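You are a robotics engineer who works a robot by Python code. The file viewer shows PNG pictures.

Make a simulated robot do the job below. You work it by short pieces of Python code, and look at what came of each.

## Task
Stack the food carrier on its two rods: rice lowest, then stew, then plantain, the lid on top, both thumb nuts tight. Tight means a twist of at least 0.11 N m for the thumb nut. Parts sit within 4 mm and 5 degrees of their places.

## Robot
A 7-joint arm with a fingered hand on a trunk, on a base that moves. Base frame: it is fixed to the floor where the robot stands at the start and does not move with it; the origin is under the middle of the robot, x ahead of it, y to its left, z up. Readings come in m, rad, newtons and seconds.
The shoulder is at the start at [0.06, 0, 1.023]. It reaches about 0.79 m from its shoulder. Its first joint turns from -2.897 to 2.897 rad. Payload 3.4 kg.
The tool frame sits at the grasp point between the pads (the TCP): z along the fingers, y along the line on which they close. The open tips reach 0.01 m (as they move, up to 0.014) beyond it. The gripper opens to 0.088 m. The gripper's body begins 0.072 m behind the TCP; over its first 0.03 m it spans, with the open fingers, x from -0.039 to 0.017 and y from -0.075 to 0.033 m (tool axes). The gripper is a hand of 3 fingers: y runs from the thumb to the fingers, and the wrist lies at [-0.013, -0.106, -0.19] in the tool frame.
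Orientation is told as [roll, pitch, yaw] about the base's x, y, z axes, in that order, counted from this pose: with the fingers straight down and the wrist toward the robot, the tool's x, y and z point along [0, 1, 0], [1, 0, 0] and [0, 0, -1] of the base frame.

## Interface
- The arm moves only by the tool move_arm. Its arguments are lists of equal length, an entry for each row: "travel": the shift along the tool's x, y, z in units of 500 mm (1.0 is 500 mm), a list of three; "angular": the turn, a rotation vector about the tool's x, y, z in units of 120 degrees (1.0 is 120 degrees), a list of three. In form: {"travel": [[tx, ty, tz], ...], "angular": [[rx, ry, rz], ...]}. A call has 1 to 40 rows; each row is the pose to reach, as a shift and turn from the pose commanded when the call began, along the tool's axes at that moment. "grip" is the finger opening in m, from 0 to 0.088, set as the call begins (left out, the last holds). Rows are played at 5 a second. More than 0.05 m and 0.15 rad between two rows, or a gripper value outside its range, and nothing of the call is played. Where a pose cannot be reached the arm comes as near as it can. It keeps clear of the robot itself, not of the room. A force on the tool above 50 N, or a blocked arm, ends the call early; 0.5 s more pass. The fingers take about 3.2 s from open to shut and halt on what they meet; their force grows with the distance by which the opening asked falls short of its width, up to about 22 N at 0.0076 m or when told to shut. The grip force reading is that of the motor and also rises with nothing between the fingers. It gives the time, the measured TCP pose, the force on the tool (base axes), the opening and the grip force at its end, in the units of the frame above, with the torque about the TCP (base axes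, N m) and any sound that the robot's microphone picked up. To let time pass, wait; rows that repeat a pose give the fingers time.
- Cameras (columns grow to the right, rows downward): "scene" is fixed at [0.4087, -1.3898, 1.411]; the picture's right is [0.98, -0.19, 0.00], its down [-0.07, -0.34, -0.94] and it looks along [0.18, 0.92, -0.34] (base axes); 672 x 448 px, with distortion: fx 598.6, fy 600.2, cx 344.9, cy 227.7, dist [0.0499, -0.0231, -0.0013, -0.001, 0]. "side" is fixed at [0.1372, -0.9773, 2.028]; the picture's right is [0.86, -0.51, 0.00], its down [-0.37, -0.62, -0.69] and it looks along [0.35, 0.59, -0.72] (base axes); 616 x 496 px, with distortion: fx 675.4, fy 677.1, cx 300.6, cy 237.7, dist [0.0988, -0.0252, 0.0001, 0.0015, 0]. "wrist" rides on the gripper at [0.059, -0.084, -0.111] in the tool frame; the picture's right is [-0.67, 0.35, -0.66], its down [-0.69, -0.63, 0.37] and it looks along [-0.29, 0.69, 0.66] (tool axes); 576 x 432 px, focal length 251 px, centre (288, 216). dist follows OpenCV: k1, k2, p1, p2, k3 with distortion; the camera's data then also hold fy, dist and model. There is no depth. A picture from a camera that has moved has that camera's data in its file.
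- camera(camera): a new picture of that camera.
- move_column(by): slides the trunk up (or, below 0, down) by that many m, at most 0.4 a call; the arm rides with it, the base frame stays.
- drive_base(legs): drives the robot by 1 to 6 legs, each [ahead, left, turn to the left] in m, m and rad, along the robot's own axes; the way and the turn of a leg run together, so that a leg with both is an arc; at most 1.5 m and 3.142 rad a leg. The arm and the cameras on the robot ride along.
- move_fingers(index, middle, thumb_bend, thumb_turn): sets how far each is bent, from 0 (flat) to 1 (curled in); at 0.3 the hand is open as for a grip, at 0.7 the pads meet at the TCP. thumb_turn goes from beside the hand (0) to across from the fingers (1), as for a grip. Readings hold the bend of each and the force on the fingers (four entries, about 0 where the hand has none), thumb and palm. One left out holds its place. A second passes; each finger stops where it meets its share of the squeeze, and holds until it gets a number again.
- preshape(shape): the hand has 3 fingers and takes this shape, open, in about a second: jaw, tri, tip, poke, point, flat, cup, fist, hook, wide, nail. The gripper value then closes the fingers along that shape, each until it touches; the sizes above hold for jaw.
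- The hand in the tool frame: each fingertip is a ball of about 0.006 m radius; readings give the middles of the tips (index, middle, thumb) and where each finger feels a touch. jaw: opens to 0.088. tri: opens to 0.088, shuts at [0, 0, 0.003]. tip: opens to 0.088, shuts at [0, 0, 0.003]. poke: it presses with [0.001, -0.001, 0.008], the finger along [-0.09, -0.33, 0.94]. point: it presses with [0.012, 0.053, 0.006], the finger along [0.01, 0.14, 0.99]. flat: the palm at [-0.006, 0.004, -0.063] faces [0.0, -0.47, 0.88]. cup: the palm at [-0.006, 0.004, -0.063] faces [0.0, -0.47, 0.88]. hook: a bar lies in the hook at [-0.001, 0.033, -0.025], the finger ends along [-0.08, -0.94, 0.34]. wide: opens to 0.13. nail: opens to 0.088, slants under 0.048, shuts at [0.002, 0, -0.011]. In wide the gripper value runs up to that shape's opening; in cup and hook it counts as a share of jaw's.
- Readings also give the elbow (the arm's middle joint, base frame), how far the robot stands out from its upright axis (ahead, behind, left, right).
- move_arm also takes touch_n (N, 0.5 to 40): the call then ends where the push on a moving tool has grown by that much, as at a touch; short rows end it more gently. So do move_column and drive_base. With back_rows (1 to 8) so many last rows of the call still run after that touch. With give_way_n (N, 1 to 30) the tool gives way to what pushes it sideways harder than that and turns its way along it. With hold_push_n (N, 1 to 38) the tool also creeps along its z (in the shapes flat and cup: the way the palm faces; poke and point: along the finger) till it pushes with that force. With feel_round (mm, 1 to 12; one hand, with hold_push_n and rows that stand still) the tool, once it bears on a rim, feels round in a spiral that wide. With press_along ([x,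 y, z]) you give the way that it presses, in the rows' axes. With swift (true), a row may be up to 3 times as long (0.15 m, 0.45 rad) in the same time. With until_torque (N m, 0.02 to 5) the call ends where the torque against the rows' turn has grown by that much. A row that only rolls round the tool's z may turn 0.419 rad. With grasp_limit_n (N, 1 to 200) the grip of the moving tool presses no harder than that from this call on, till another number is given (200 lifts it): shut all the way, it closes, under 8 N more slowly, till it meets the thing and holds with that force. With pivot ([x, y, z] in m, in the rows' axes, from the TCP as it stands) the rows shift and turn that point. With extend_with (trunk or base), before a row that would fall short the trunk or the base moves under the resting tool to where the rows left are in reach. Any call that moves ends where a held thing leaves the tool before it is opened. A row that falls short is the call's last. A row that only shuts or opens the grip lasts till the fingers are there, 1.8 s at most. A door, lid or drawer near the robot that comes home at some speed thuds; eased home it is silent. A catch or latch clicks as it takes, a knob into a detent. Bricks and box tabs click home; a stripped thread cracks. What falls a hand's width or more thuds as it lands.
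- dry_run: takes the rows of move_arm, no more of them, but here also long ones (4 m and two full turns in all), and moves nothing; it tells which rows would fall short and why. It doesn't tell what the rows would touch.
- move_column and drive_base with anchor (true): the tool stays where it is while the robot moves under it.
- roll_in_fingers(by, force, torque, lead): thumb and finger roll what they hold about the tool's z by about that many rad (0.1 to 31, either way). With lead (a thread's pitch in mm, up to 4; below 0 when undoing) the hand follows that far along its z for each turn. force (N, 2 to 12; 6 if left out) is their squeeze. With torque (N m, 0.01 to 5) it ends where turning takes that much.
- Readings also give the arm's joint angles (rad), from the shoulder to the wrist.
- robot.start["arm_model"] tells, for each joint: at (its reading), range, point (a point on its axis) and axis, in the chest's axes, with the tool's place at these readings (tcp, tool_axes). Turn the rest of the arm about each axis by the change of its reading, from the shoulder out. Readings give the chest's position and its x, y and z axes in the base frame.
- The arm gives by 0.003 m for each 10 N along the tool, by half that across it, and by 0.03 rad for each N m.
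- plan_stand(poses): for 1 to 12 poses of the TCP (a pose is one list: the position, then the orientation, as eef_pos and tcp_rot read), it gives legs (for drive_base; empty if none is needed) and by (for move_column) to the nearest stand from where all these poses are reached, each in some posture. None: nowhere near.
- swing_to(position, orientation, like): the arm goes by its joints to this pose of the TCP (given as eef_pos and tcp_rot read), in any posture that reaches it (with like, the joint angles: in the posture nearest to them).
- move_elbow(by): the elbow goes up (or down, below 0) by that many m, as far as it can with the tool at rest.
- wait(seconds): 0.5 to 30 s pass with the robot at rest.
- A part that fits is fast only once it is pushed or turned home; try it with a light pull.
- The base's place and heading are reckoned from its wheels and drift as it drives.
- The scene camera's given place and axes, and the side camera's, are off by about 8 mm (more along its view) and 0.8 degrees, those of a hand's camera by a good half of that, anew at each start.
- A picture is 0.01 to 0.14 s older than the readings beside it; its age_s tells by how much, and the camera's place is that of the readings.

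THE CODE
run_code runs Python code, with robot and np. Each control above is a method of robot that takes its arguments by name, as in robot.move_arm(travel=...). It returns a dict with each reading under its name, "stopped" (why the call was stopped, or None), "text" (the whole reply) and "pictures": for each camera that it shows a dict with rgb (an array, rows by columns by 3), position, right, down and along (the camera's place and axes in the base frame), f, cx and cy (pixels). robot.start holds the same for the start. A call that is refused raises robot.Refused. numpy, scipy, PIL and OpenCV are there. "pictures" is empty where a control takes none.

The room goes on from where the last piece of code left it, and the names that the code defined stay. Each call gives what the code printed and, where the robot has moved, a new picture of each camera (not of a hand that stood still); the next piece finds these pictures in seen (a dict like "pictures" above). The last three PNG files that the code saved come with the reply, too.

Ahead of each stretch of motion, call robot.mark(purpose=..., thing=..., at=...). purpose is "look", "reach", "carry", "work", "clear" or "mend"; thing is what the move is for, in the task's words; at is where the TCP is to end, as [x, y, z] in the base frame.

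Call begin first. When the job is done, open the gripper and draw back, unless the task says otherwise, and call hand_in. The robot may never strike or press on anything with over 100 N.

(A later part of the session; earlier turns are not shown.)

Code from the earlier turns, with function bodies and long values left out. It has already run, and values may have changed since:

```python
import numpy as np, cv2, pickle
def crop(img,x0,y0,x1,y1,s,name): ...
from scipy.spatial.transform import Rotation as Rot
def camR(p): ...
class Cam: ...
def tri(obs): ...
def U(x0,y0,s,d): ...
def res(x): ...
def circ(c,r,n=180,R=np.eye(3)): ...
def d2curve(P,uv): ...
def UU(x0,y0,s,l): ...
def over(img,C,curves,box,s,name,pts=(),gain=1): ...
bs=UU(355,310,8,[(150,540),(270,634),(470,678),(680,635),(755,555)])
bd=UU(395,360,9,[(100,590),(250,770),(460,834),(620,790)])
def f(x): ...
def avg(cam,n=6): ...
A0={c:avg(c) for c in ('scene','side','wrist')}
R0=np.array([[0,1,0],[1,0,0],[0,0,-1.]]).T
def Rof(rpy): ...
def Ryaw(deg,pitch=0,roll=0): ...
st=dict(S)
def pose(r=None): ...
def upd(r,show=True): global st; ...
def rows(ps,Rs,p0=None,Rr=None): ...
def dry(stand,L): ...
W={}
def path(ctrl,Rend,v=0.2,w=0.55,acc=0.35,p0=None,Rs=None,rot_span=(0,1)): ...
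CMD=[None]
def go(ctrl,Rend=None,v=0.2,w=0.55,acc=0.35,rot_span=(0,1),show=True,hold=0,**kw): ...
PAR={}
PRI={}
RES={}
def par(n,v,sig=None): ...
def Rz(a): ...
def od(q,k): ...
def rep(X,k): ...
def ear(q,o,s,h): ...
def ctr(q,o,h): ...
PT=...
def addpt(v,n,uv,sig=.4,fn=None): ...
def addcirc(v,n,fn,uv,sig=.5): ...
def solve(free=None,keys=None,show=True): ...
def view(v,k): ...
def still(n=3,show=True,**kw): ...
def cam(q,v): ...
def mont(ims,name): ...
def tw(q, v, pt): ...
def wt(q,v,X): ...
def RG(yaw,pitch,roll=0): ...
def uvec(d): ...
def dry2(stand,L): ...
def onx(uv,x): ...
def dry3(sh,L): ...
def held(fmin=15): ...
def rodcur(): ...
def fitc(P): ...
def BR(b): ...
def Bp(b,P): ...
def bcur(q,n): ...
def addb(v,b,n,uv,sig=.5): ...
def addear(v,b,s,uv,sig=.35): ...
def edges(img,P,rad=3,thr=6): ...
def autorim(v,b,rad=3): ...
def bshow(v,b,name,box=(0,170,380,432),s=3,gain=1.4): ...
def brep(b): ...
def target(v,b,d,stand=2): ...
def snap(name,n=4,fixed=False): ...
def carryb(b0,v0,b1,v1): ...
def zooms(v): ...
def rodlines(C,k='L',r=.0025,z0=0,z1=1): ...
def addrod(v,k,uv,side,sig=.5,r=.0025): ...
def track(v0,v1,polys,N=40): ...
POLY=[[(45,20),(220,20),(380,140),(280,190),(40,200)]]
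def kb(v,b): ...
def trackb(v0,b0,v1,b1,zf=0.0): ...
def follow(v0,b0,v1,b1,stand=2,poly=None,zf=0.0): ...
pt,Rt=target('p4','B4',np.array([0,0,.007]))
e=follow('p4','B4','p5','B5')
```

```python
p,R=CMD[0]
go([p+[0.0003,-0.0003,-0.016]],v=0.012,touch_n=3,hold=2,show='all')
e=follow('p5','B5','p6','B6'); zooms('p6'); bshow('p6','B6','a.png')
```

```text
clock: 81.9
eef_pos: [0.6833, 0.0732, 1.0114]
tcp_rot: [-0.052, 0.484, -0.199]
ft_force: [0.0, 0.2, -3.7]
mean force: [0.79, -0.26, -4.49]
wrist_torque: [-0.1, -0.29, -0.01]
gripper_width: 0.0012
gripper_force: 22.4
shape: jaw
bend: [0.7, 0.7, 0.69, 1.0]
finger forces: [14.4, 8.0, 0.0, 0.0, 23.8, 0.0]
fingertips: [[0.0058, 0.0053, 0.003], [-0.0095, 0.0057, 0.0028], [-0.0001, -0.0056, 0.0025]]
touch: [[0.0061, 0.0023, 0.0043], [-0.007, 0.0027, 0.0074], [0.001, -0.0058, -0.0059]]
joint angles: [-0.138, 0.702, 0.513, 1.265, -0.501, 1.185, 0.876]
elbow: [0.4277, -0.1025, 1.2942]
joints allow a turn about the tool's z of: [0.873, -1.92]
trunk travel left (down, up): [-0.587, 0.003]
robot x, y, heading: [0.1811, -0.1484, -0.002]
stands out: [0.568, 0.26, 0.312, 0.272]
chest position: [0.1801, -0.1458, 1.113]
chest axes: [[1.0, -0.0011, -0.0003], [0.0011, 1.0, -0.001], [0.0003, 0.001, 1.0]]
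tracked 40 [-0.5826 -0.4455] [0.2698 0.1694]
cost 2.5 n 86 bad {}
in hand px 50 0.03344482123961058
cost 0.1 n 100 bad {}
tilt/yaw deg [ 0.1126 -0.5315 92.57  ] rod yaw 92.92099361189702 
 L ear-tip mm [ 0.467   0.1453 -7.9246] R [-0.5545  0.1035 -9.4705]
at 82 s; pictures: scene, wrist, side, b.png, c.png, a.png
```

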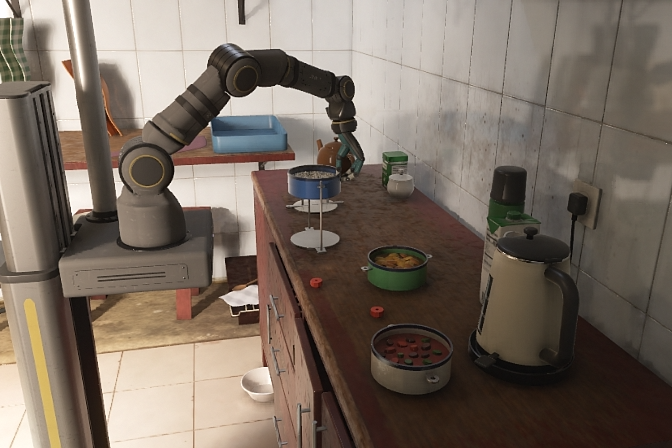

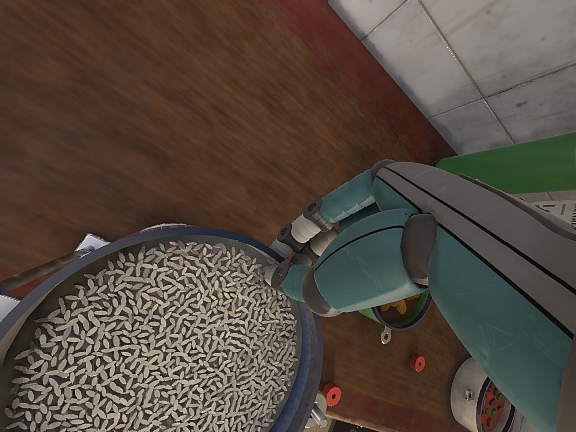

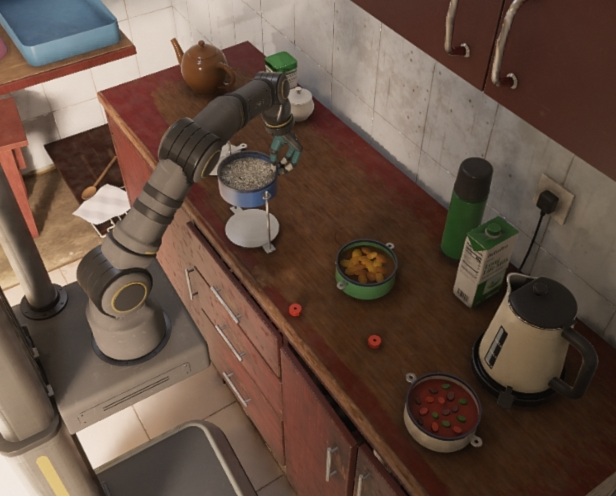

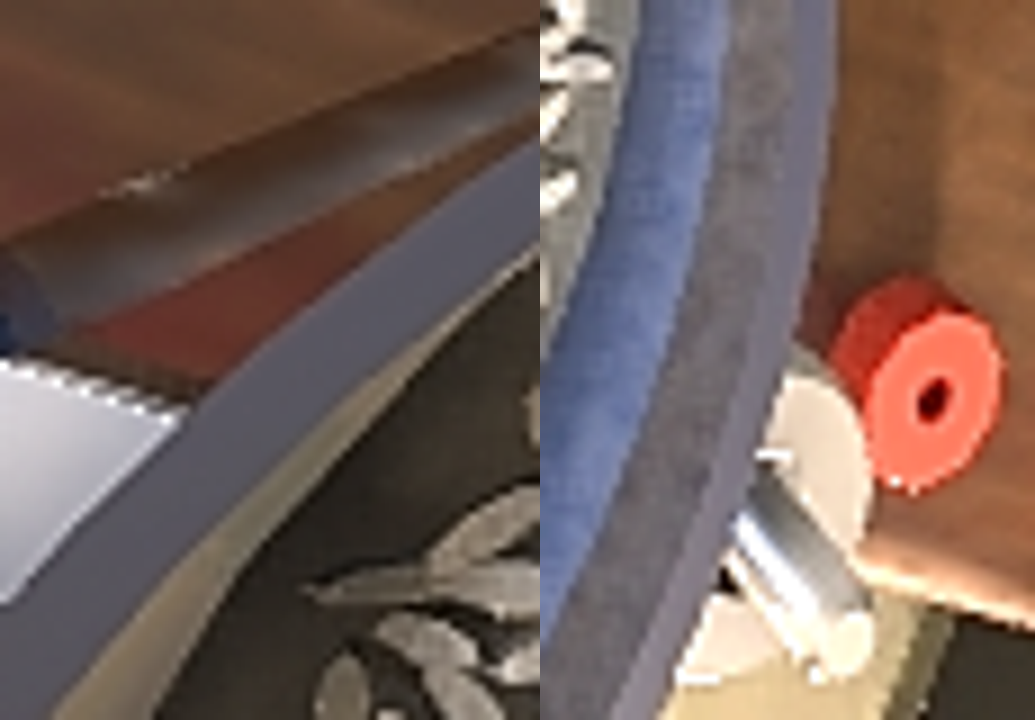

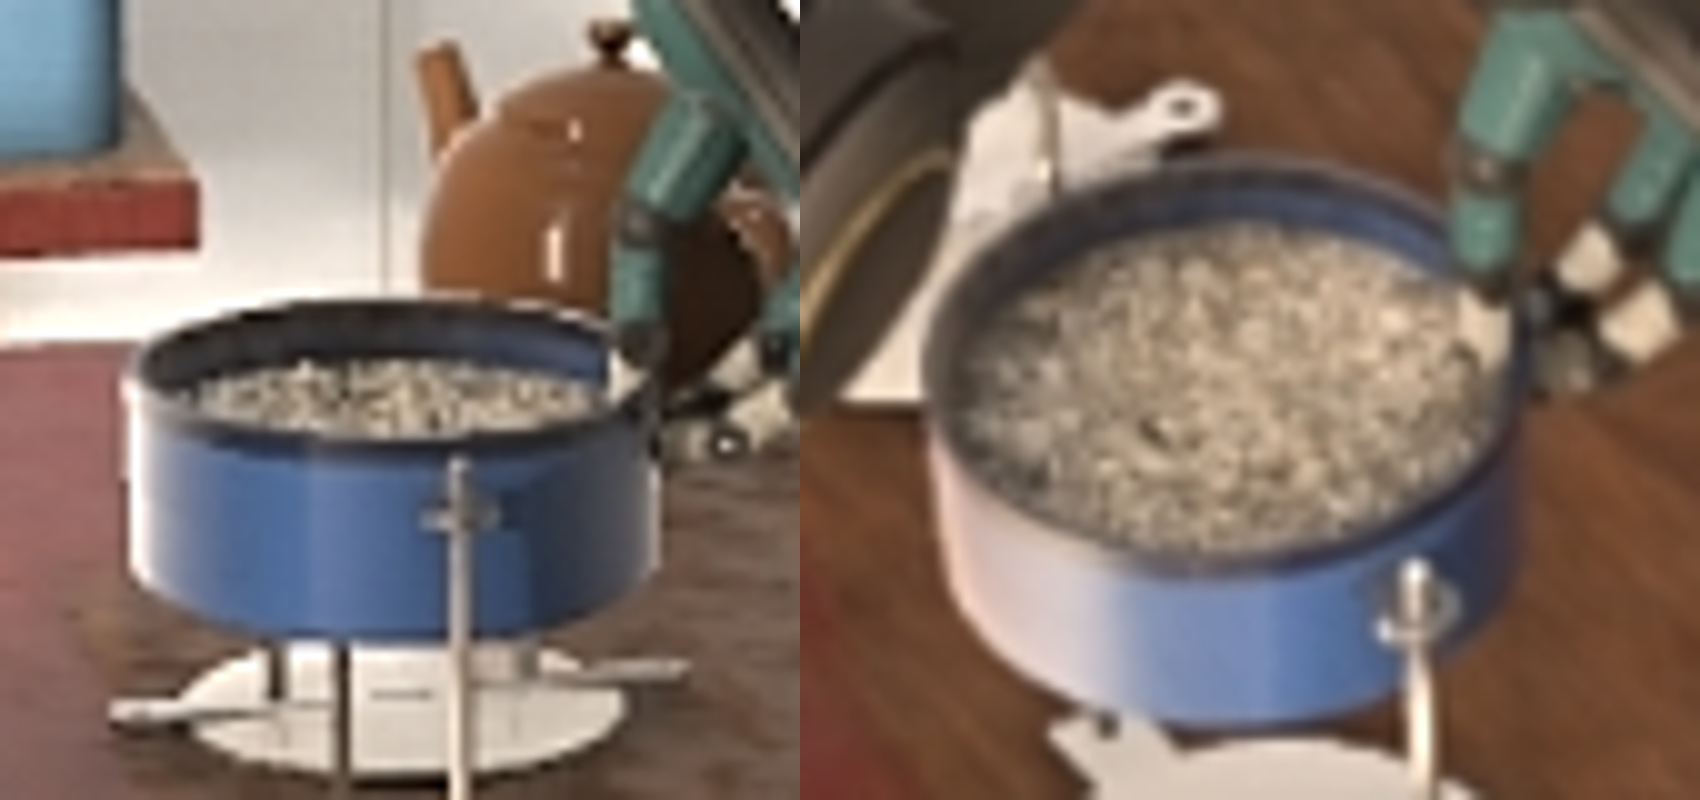

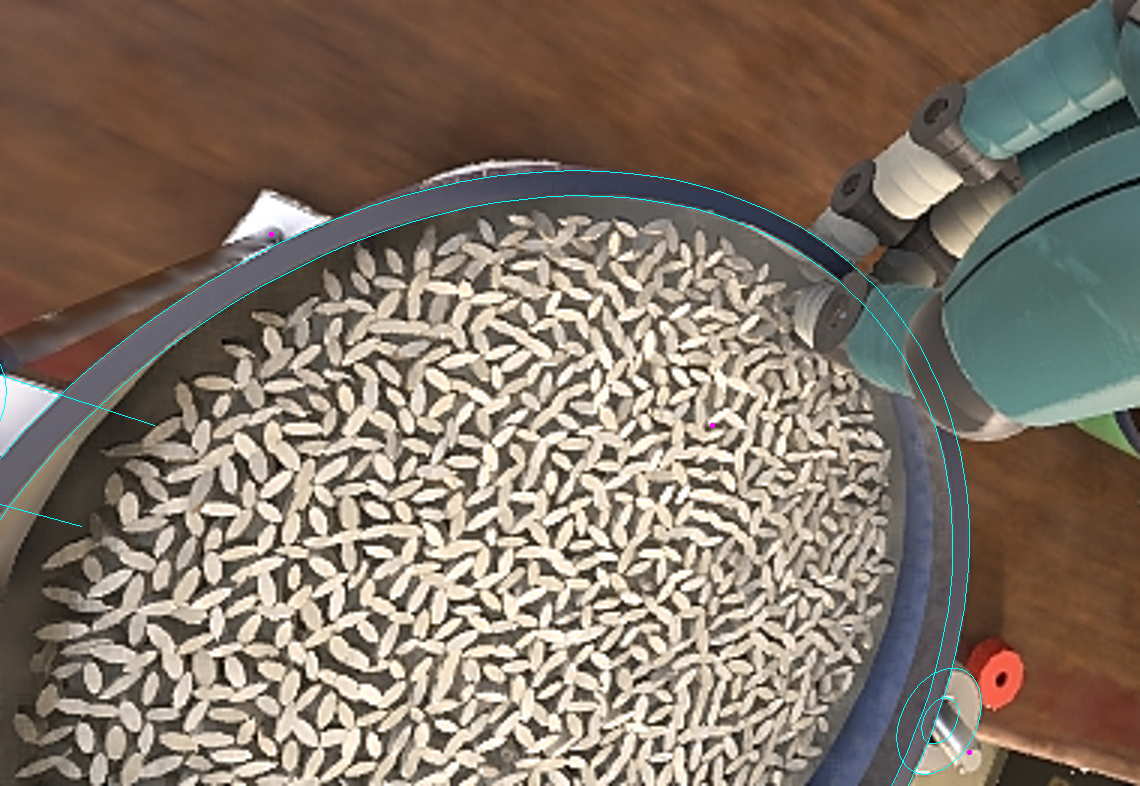

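```python
addpt('p6','Rt',UU(290,352,9,(308,645)))
p,R=CMD[0]
go([p+[0,0,-0.137]],v=0.025,touch_n=4,show='all')
snap('p7',fixed=True); view('p7',2); carryb('B6','p6','B7','p7'); trackb('p6','B6','p7','B7'); brep('B7')
def fx(v,name='c.png',cur=()):
    w=W[v]; mont([over(w['scene']['rgb'],cam(PAR,'scene'),cur,(275,160,365,265),8,None,gain=1.4),over(w['side']['rgb'],cam(PAR,'side'),cur,(205,155,305,260),8,None,gain=1.4)],name)
fx('p7')
```

```text
clock: 88.3
eef_pos: [0.6834, 0.076, 0.8824]
tcp_rot: [-0.052, 0.484, -0.199]
ft_force: [0.2, 0.1, -4.0]
wrist_torque: [-0.07, -0.28, 0.01]
gripper_width: 0.0024
gripper_force: 21.9
shape: jaw
bend: [0.71, 0.7, 0.68, 1.0]
finger forces: [14.4, 9.0, 0.0, 0.0, 24.4, 0.0]
fingertips: [[0.005, 0.005, 0.003], [-0.0095, 0.0057, 0.0028], [0.0009, -0.0064, 0.0014]]
touch: [[0.0044, 0.0022, 0.004], [-0.0073, 0.0029, 0.0065], [0.0012, -0.0067, -0.0053]]
joint angles: [-0.176, 0.908, 0.438, 1.353, -0.609, 0.911, 0.983]
elbow: [0.4563, -0.0929, 1.2521]
joints allow a turn about the tool's z of: [0.873, -1.92]
trunk travel left (down, up): [-0.588, 0.002]
robot x, y, heading: [0.1811, -0.1484, -0.002]
stands out: [0.568, 0.26, 0.313, 0.272]
chest position: [0.1802, -0.1458, 1.1134]
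chest axes: [[1.0, -0.0011, -0.0003], [0.0011, 1.0, -0.001], [0.0003, 0.001, 1.0]]
stopped in row 29: the force on the tool changed by as much as was asked; the commanded pose now lies on the row's line, as far along as the tool got
in hand px 43 1.2435573359804692
cost 0.3 n 86 bad {}
tilt/yaw deg [ 0.0946  0.02   92.331 ] rod yaw 92.92099361189702 
 L ear-tip mm [   1.8126    1.1088 -135.7807] R [   0.0983    1.0302 -135.7225]
at 88 s; pictures: scene, wrist, side, c.png
```

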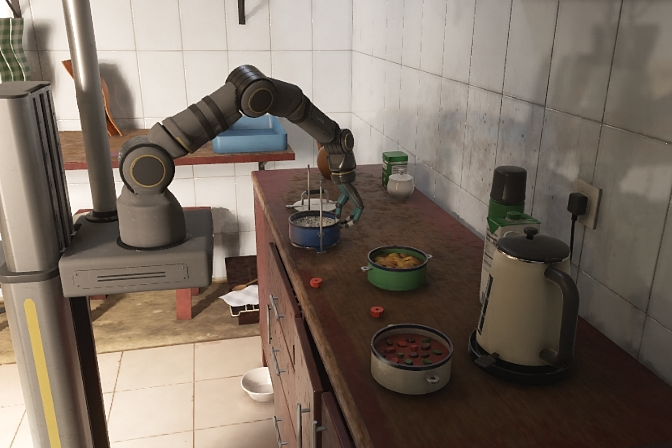

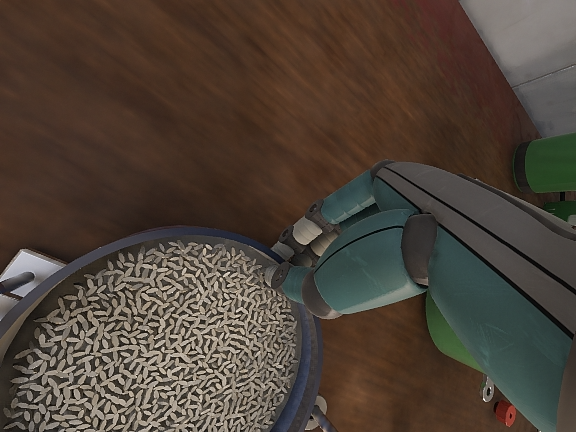

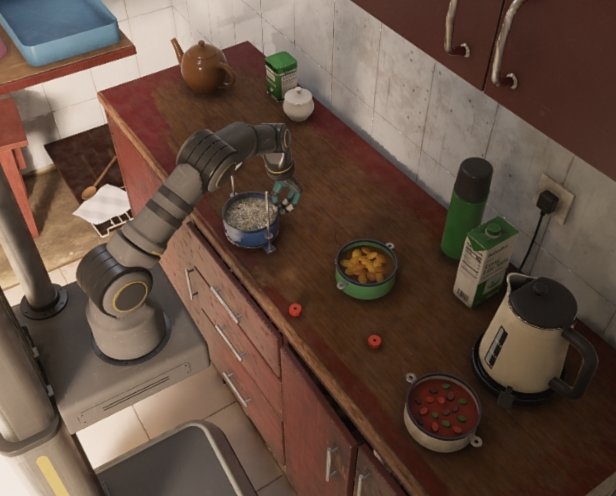

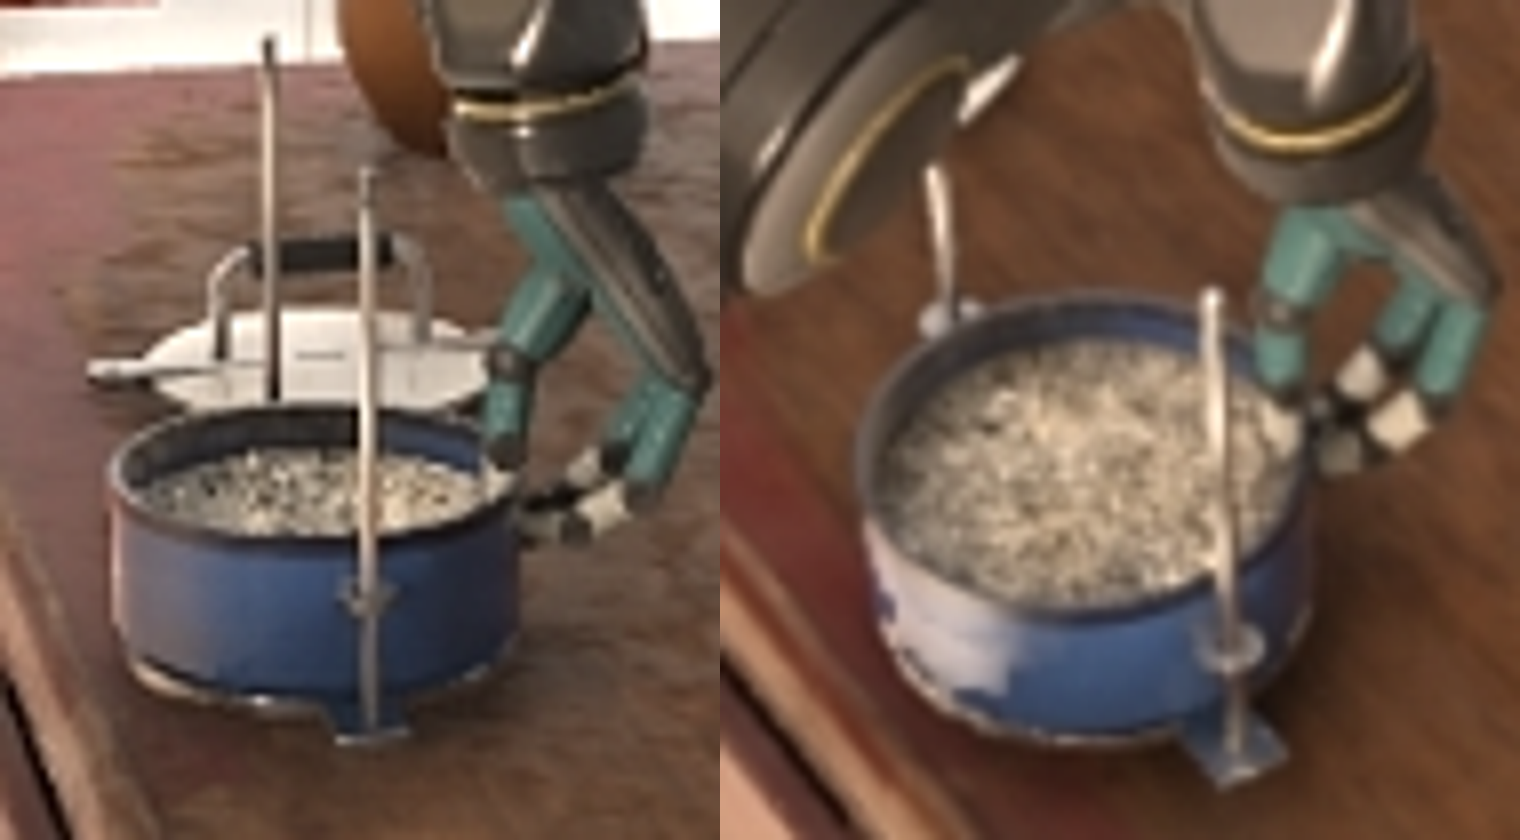

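```python
p,R=pose()
go([p+[-0.0008,-0.0008,-0.002],p+[-0.0008,-0.0008,-0.009]],v=0.008,touch_n=5,hold=2,show='all')
snap('p8',fixed=True); view('p8',2); carryb('B7','p7','B8','p8'); trackb('p7','B7','p8','B8'); brep('B8')
fx('p8')
```

```text
clock: 89.8
eef_pos: [0.6829, 0.0738, 0.8825]
tcp_rot: [-0.053, 0.487, -0.198]
ft_force: [0.2, 0.5, -3.9]
wrist_torque: [-0.06, -0.3, 0.01]
gripper_width: 0.0024
gripper_force: 22.3
shape: jaw
bend: [0.71, 0.7, 0.68, 1.0]
finger forces: [14.4, 8.5, 0.0, 0.0, 24.6, 0.1]
fingertips: [[0.005, 0.005, 0.003], [-0.0098, 0.005, 0.0037], [0.0009, -0.0064, 0.0014]]
touch: [[0.0053, 0.0017, 0.004], [-0.0062, 0.0026, 0.0063], [0.0008, -0.0072, -0.005]]
joint angles: [-0.175, 0.906, 0.436, 1.354, -0.607, 0.909, 0.981]
elbow: [0.4574, -0.0934, 1.2528]
joints allow a turn about the tool's z of: [0.873, -1.92]
trunk travel left (down, up): [-0.588, 0.002]
robot x, y, heading: [0.1811, -0.1484, -0.002]
stands out: [0.568, 0.26, 0.312, 0.272]
chest position: [0.1801, -0.1458, 1.1134]
chest axes: [[1.0, -0.0011, -0.0002], [0.0011, 1.0, -0.0011], [0.0002, 0.0011, 1.0]]
stopped in row 5: the force on the tool changed by as much as was asked; the commanded pose now lies on the row's line, as far along as the tool got
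in hand px 50 0.35386221028359977
cost 0.2 n 100 bad {}
tilt/yaw deg [ 0.1669 -0.1096 92.1025] rod yaw 92.92099361189702 
 L ear-tip mm [   0.3913    0.5245 -135.2822] R [  -1.9876    0.4205 -135.601 ]
at 90 s; pictures: scene, wrist, side, c.png
```

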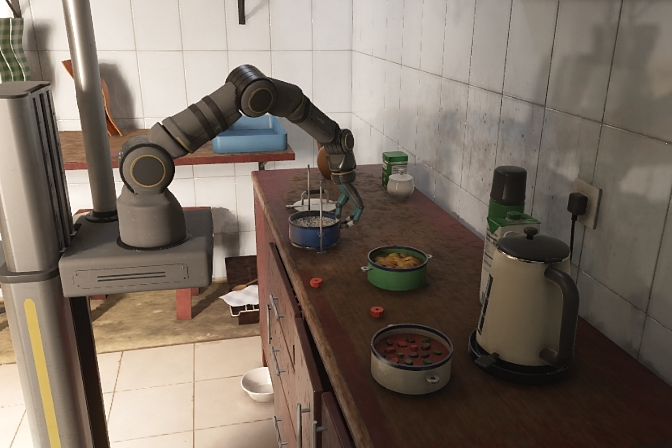

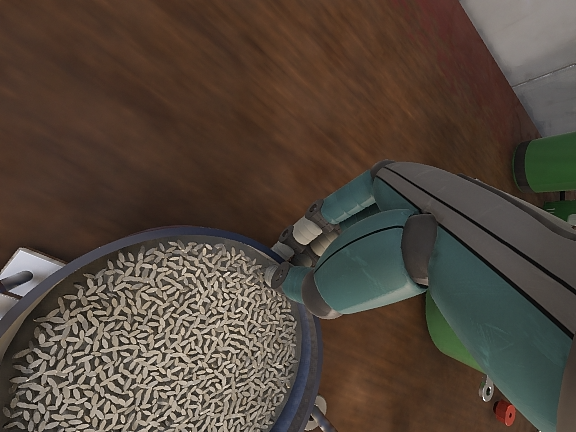

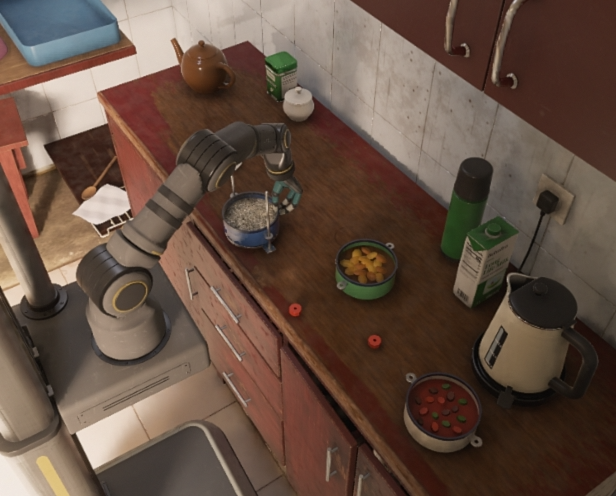

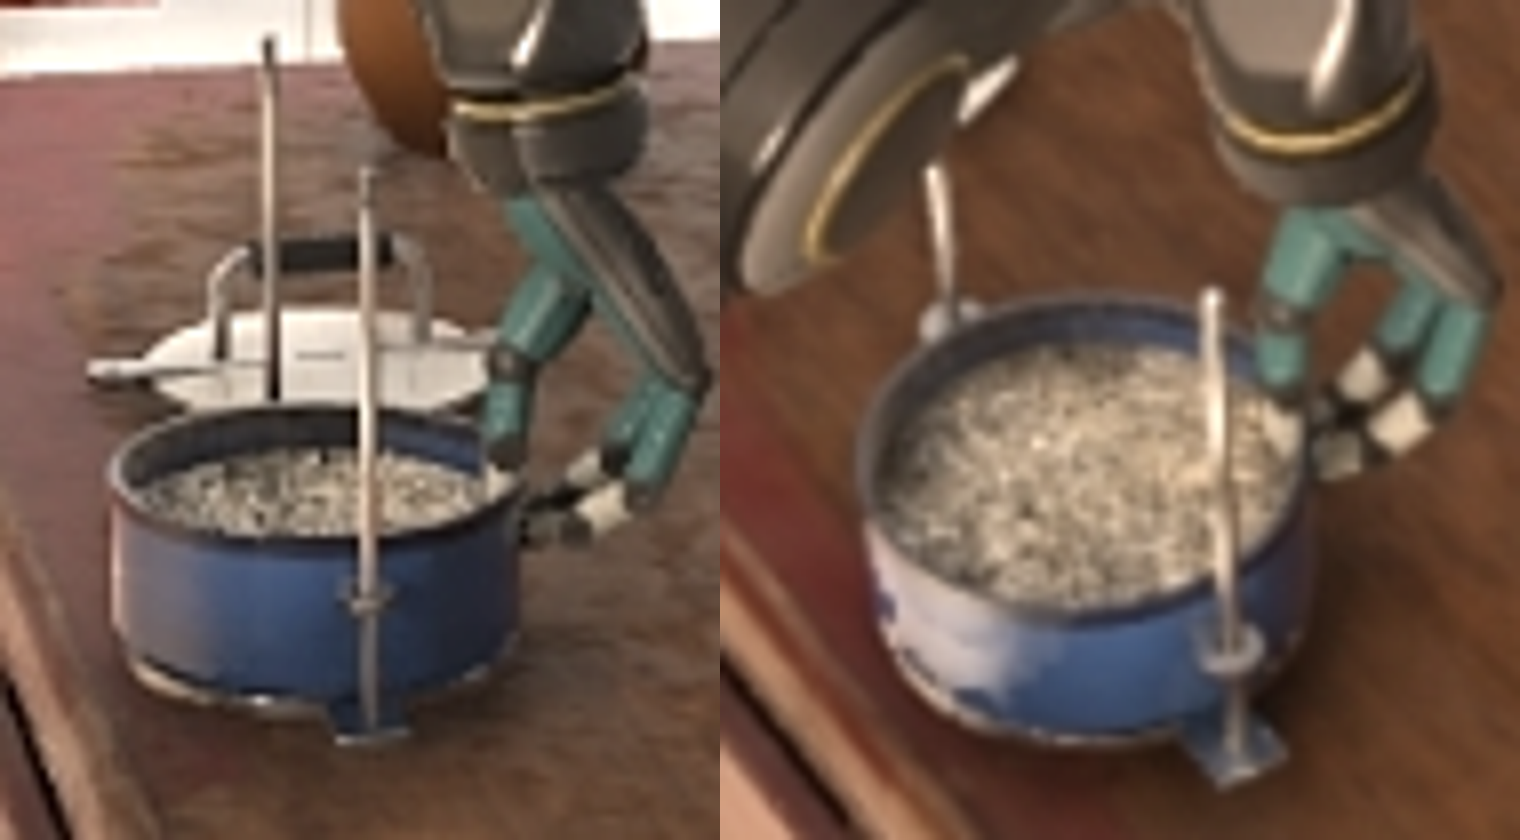

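```python
par('hw',0.0,.005); PRI['hb']=(np.array([.004]),np.array(.004))
def bot(o): return lambda q:circ(ctr(q,o,'hw'),q['Rw'])
addcirc('scene','stewbot',bot('stew'),bs,.7);addcirc('side','stewbot',bot('stew'),bd,.7)
addcirc('r1','bot',bot('rice'),UU(80,190,5,[(47,610),(70,720),(130,850),(220,932),(70,480)]),1)
addcirc('r2b','bot',bot('rice2'),UU(205,262,5,[(92,640),(98,750),(115,845),(135,370),(185,270)]),.7)
addcirc('r3','bot',bot('rice2'),UU(110,150,4,[(8,600),(35,735),(110,865),(220,950),(50,410)]),1)
addcirc('r7','bot',bot('rice3'),UU(80,170,4,[(36,660),(60,810),(104,906),(70,480)]),1)
_bcur=bcur
def bcur(q,n): return circ([0,0,q['hw'][0]-q['he'][0]],q['Rw'],120) if n=='bot' else _bcur(q,n)
# a lighter report of outliers
_solve=solve
import io,contextlib
def solve(*a,**k):
    s=io.StringIO()
    with contextlib.redirect_stdout(s): _solve(*a,**k)
    l=s.getvalue().split('\n'); import re
    print(l[0].split('bad')[0],re.findall(r"\('[^)]*'\)",l[0])); print('\n'.join(l[1:]),end='')
addear('scene','B8',-1,UU(275,160,8,(367,598)),.6);addear('side','B8',-1,UU(205,155,8,(511,650)),.6)
addb('scene','B8','bot',UU(275,160,8,[(170,678),(270,696),(470,668)]),.6)
addb('scene','B8','Ro',UU(275,160,8,[(170,420),(300,401),(430,410)]),.6)
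autorim('p8','B8')
solve(show=['wrist','od2','rod','zt','hb','hr','hw','he','H','hn','hl','B8']); brep('B8')
print('camera',cam(PAR,'p8').t,'rod tips',PT['Lt'](PAR),PT['Rt'](PAR))
a=over(avg('scene',10)['rgb'],None,[],(283,222,347,260),16,None,gain=1.6); b=over(A0['scene']['rgb'],None,[],(283,222,347,260),16,None,gain=1.2); mont([a,b],'a.png')
bshow('p8','B8','b.png')
```

```text
cost 162.6 n 1488  ["('start', 'Lt')", "('d1', 'Rt')", "('r1', 'Ri')", "('r5', 'Ro')", "('p1', 'B1Ro')", "('side', 'B2Ro')", "('p2', 'B2Ro')", "('p3', 'B3Ro')"]
wrist [-0.0011  0.001   0.0089  0.0037 -0.0006 -0.0031] +- [0.0006 0.0006 0.0009 0.0016 0.0013 0.0018]
od2 [-0.0007  0.0011  0.0023] +- [0.0012 0.0014 0.0023]
rod [0.6162 0.0926 1.6189] +- [0.0011 0.0011 0.0033]
zt [0.8316] +- [0.0021]
hb [0.0071] +- [0.002]
hr [0.1885] +- [0.0019]
hw [0.0025] +- [0.0019]
he [0.0426] +- [0.0019]
H [0.0559] +- [0.0019]
hn [0.0152] +- [0.002]
hl [0.0117] +- [0.0021]
B8 [ 0.6155  0.0929  0.8833  0.002  -0.0019  1.6083] +- [0.0013 0.0013 0.001  0.0045 0.0034 0.0035]
tilt/yaw deg [ 0.1151 -0.1073 92.1473] rod yaw 92.7549054349368 
 L ear-tip mm [   0.2667    0.3301 -136.6347] R [  -1.4986    0.2548 -136.9467]
camera [0.6715 0.1414 1.0101] rod tips [0.6122 0.1758 1.02  ] [0.6202 0.0094 1.02  ]
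at 90 s; pictures: b.png
```

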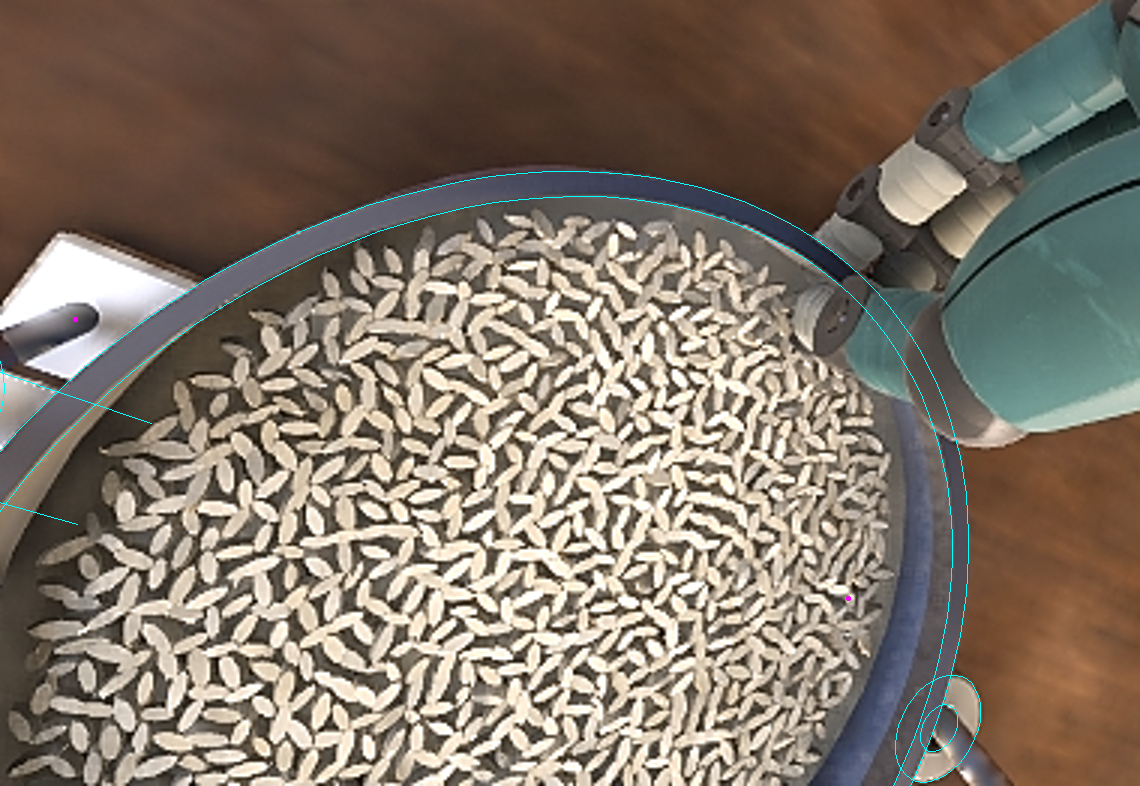

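View /workdir/runs/start0/a.png

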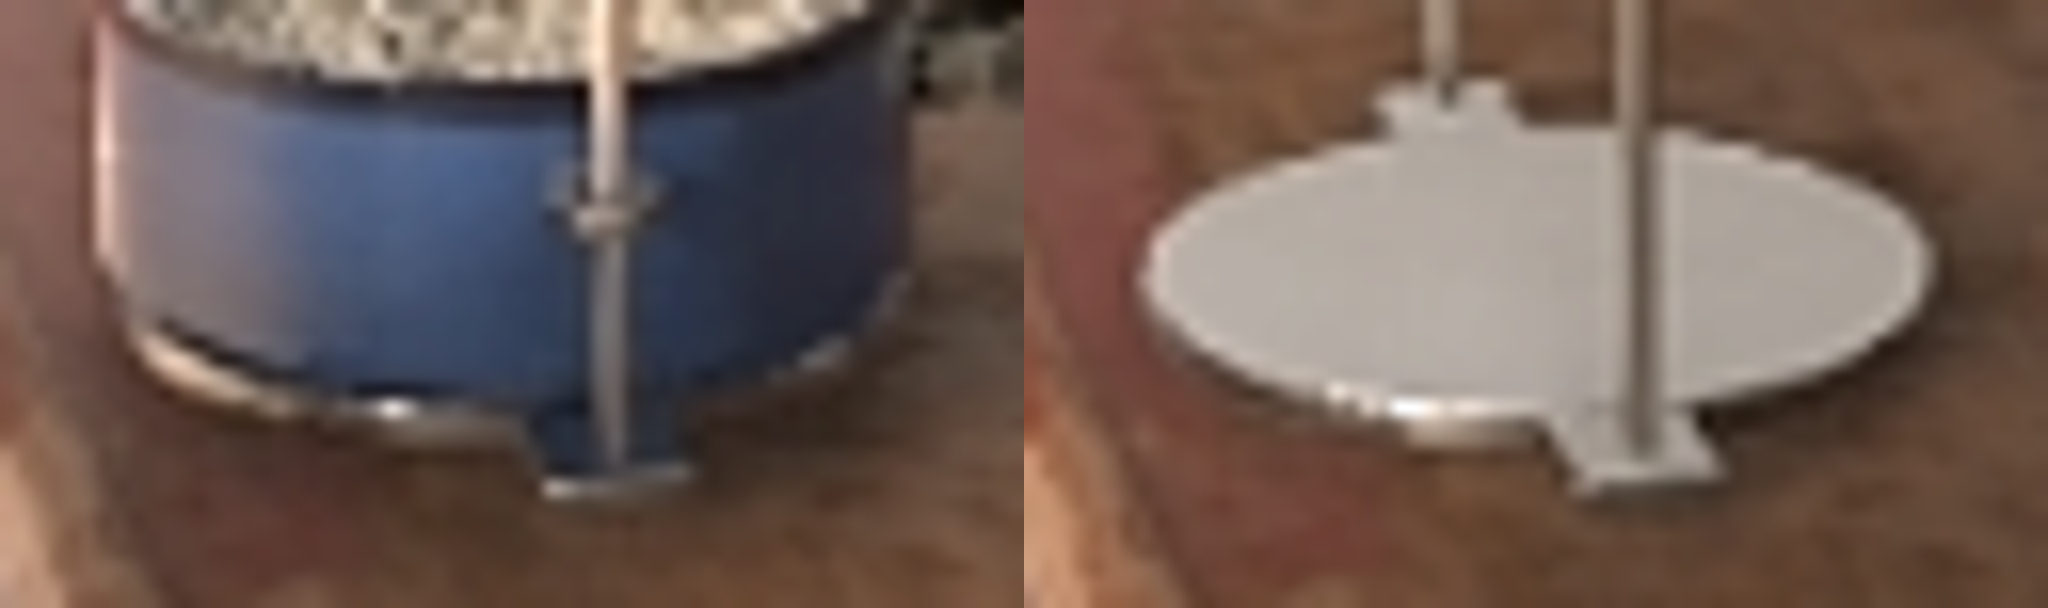

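```python
OFF=78
def grasp_of(o,flip,stand=2):
    c=rep(ctr(PAR,o,'H'),stand); ye=np.degrees(PAR[o][2]-PAR['od%d'%stand][2])+flip; return c+0.068*uvec(ye-OFF),ye-OFF
g,yg=grasp_of('stew',-180); print(g,yg)
p,R=pose()
ctrl=[p+[0,0,0.085],(0.685,-0.08,0.99),(0.66,-0.40,0.985),(g[0],g[1],0.975),(g[0],g[1],0.925)]
ps,RR=path(ctrl,RG(yg,30),v=0.2,w=0.68,rot_span=(0.12,0.92))
d=robot.dry_run(**rows(ps,RR)); print(len(ps),d['text'],Rot.from_matrix(RR[len(RR)//2]@R0.T).as_euler('xyz',degrees=True))
assert 'every row' in d['text']
robot.mark(purpose='clear',thing='rice',at=list(p+[0,0,0.06]))
still(2,grip=0.024)
assert max(st['finger forces'])<1
snap('p9',fixed=True); view('p9',2); fx('p9')
robot.mark(purpose='reach',thing='stew',at=[g[0],g[1],0.873])
go(ctrl,RG(yg,30),v=0.2,w=0.68,rot_span=(0.12,0.92),hold=1,show='all')
snap('s1',fixed=True); view('s1',2)
def oshow(v,o,name='a.png',box=(0,170,380,432),s=3,gain=1.6):
    return over(W[v]['rgb'],cam(PAR,v),[circ(ctr(PAR,o,'H'),PAR['Ro'])],box,s,name,[ear(PAR,o,k,'he') for k in(1,-1)],gain)
oshow('s1','stew')
```

```text
[ 0.6254 -0.5679  0.8874] -160.78994440593863
27 every row is in reach
fingertips at the last pose, as now bent (base frame): [[0.626, -0.574, 0.92], [0.621, -0.56, 0.92], [0.632, -0.566, 0.927]] [ -0.6117  27.9318 -85.7836]
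{'stopped': None, 'clock': 91.3, 'eef_pos': [0.6829, 0.0718, 0.8827], 'tcp_rot': [-0.054, 0.483, -0.2], 'ft_force': [-0.3, -0.1, 0.2], 'wrist_torque': [0.03, -0.03, -0.02], 'gripper_width': 0.0254, 'gripper_force': 0.1, 'finger forces': [0.0, 0.0, 0.0, 0.1, 0.0, 0.0], 'fingertips': [[0.0052, 0.0193, 0.0035], [-0.0092, 0.0181, 0.0034], [-0.0003, -0.0183, 0.0019]]}
  extra {'mean force': [0.08, 0.22, -0.85], "joints allow a turn about the tool's z of": [0.873, -1.92]}
clock: 98.1
eef_pos: [0.6273, -0.566, 0.9251]
tcp_rot: [-0.005, 0.523, -2.804]
ft_force: [-0.7, 0.2, -1.2]
wrist_torque: [0.01, 0.03, 0.0]
gripper_width: 0.0253
gripper_force: 0.0
shape: jaw
bend: [0.6, 0.6, 0.58, 1.0]
finger forces: [0.0, 0.1, 0.0, 0.0, 0.0, 0.0]
fingertips: [[0.0052, 0.0193, 0.0035], [-0.0092, 0.0181, 0.0034], [-0.0003, -0.0183, 0.0019]]
joint angles: [0.768, 1.131, -0.138, 0.723, 0.012, 1.344, 1.967]
elbow: [0.4169, -0.3261, 1.1957]
joints allow a turn about the tool's z of: [0.0, -3.316]
trunk travel left (down, up): [-0.588, 0.002]
robot x, y, heading: [0.1811, -0.1484, -0.002]
stands out: [0.504, 0.26, 0.273, 0.487]
chest position: [0.1797, -0.1467, 1.114]
chest axes: [[1.0, -0.0011, 0.0001], [0.0011, 1.0, 0.0003], [-0.0001, -0.0003, 1.0]]
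at 98 s; pictures: scene, wrist, side, c.png, a.png
```

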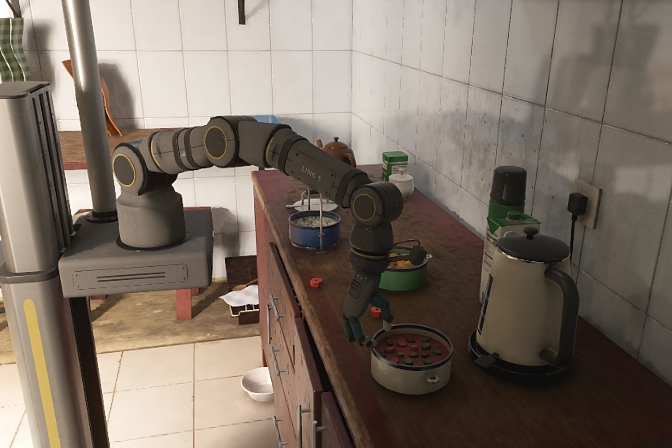

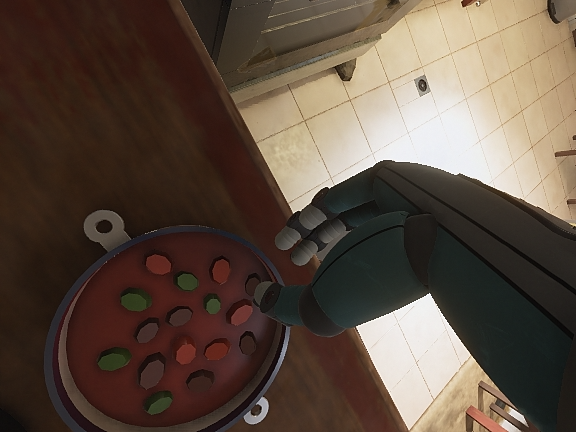

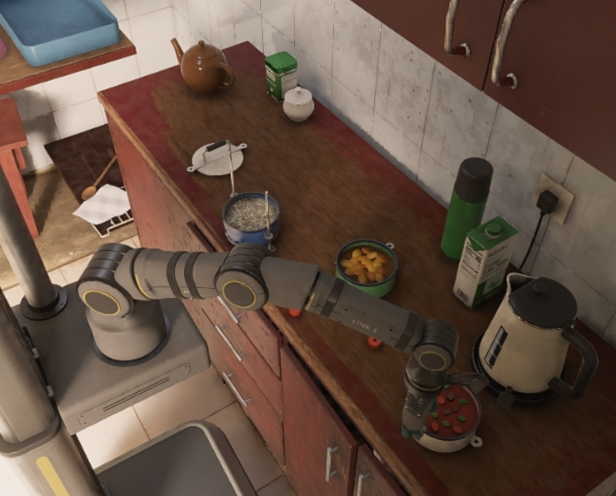

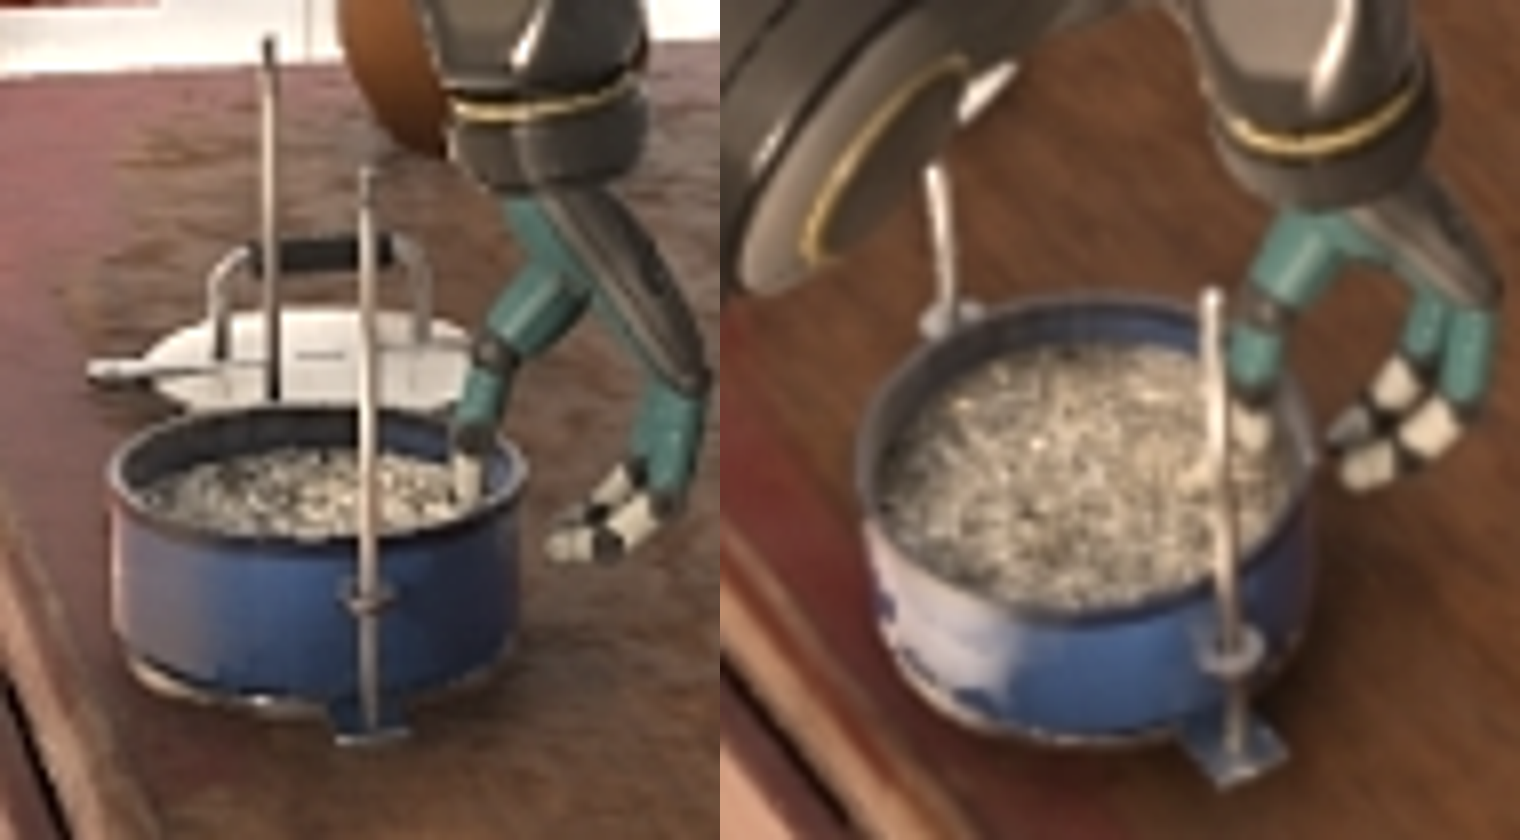

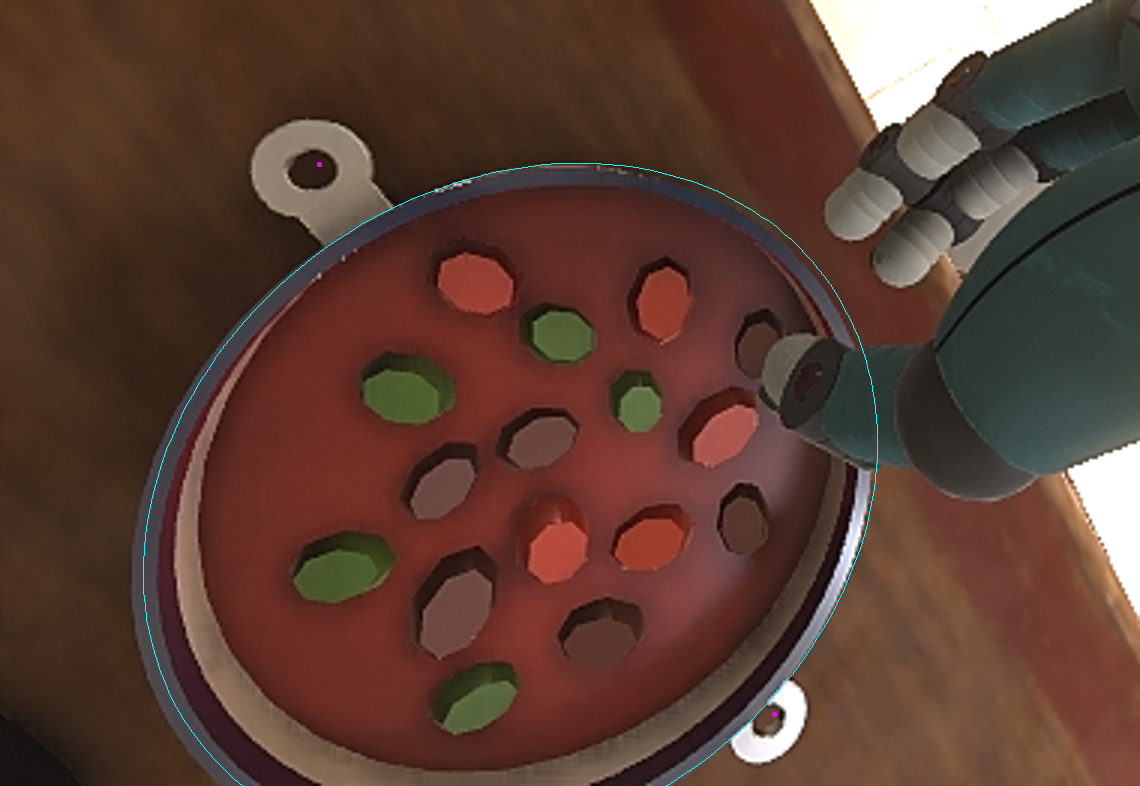

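```python
addpt('s1','sR',UU(0,170,3,(311,169)));addpt('s1','sL',UU(0,170,3,(770,720)))
addcirc('s1','Ro',lambda q:circ(ctr(q,'stew','H'),q['Ro']),UU(0,170,3,[(322,245),(394,208),(230,325),(132,590),(160,700),(215,780),(731,740),(787,680),(850,580),(875,480)]),.6)
solve(show=['wrist','od2','stew','rod','zt','H'])
g,yg=grasp_of('stew',-180); print(g,yg)
go([(g[0],g[1],0.91),(g[0],g[1],g[2]-0.015)],RG(yg,30),v=0.05,hold=1)
snap('s2',fixed=True); view('s2',2); oshow('s2','stew'); print(wt(PAR,'s2',ctr(PAR,'stew','H')),wt(PAR,'r9',ctr(PAR,'rice3','H')))
```

```text
cost 170.3 n 1514  ["('d1', 'Rt')", "('r1', 'Ri')", "('r5', 'Ro')", "('p1', 'B1Ro')", "('side', 'B2Ro')", "('p2', 'B2Ro')", "('p3', 'B3Ro')"]
wrist [-0.0009  0.0011  0.0091  0.0042 -0.0005 -0.0038] +- [0.0005 0.0005 0.0009 0.0014 0.0012 0.0014]
od2 [-0.0009  0.0016  0.0015] +- [0.0011 0.0012 0.0021]
stew [ 0.6903 -0.5433  1.7006] +- [0.0015 0.0012 0.0035]
rod [0.6163 0.0925 1.6191] +- [0.0011 0.001  0.0032]
zt [0.8315] +- [0.0021]
H [0.0559] +- [0.0019]
[ 0.6265 -0.5681  0.8875] -160.65007407971052
{'stopped': None, 'clock': 100.1, 'eef_pos': [0.6285, -0.5666, 0.8712], 'tcp_rot': [-0.005, 0.523, -2.804], 'ft_force': [-0.2, 0.2, 0.2], 'wrist_torque': [0.01, -0.02, -0.03], 'gripper_width': 0.0253, 'gripper_force': 0.0, 'finger forces': [0.0, 0.0, 0.0, 0.0, 0.1, 0.1], 'fingertips': [[0.0052, 0.0193, 0.0035], [-0.0092, 0.0181, 0.0034], [-0.0003, -0.0183, 0.0019]]}
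  extra {"joints allow a turn about the tool's z of": [0.0, -1.92]}
[-0.0002 -0.0626  0.0178] [ 0.0003 -0.0627  0.0234]
at 100 s; pictures: scene, wrist, side, a.png
```

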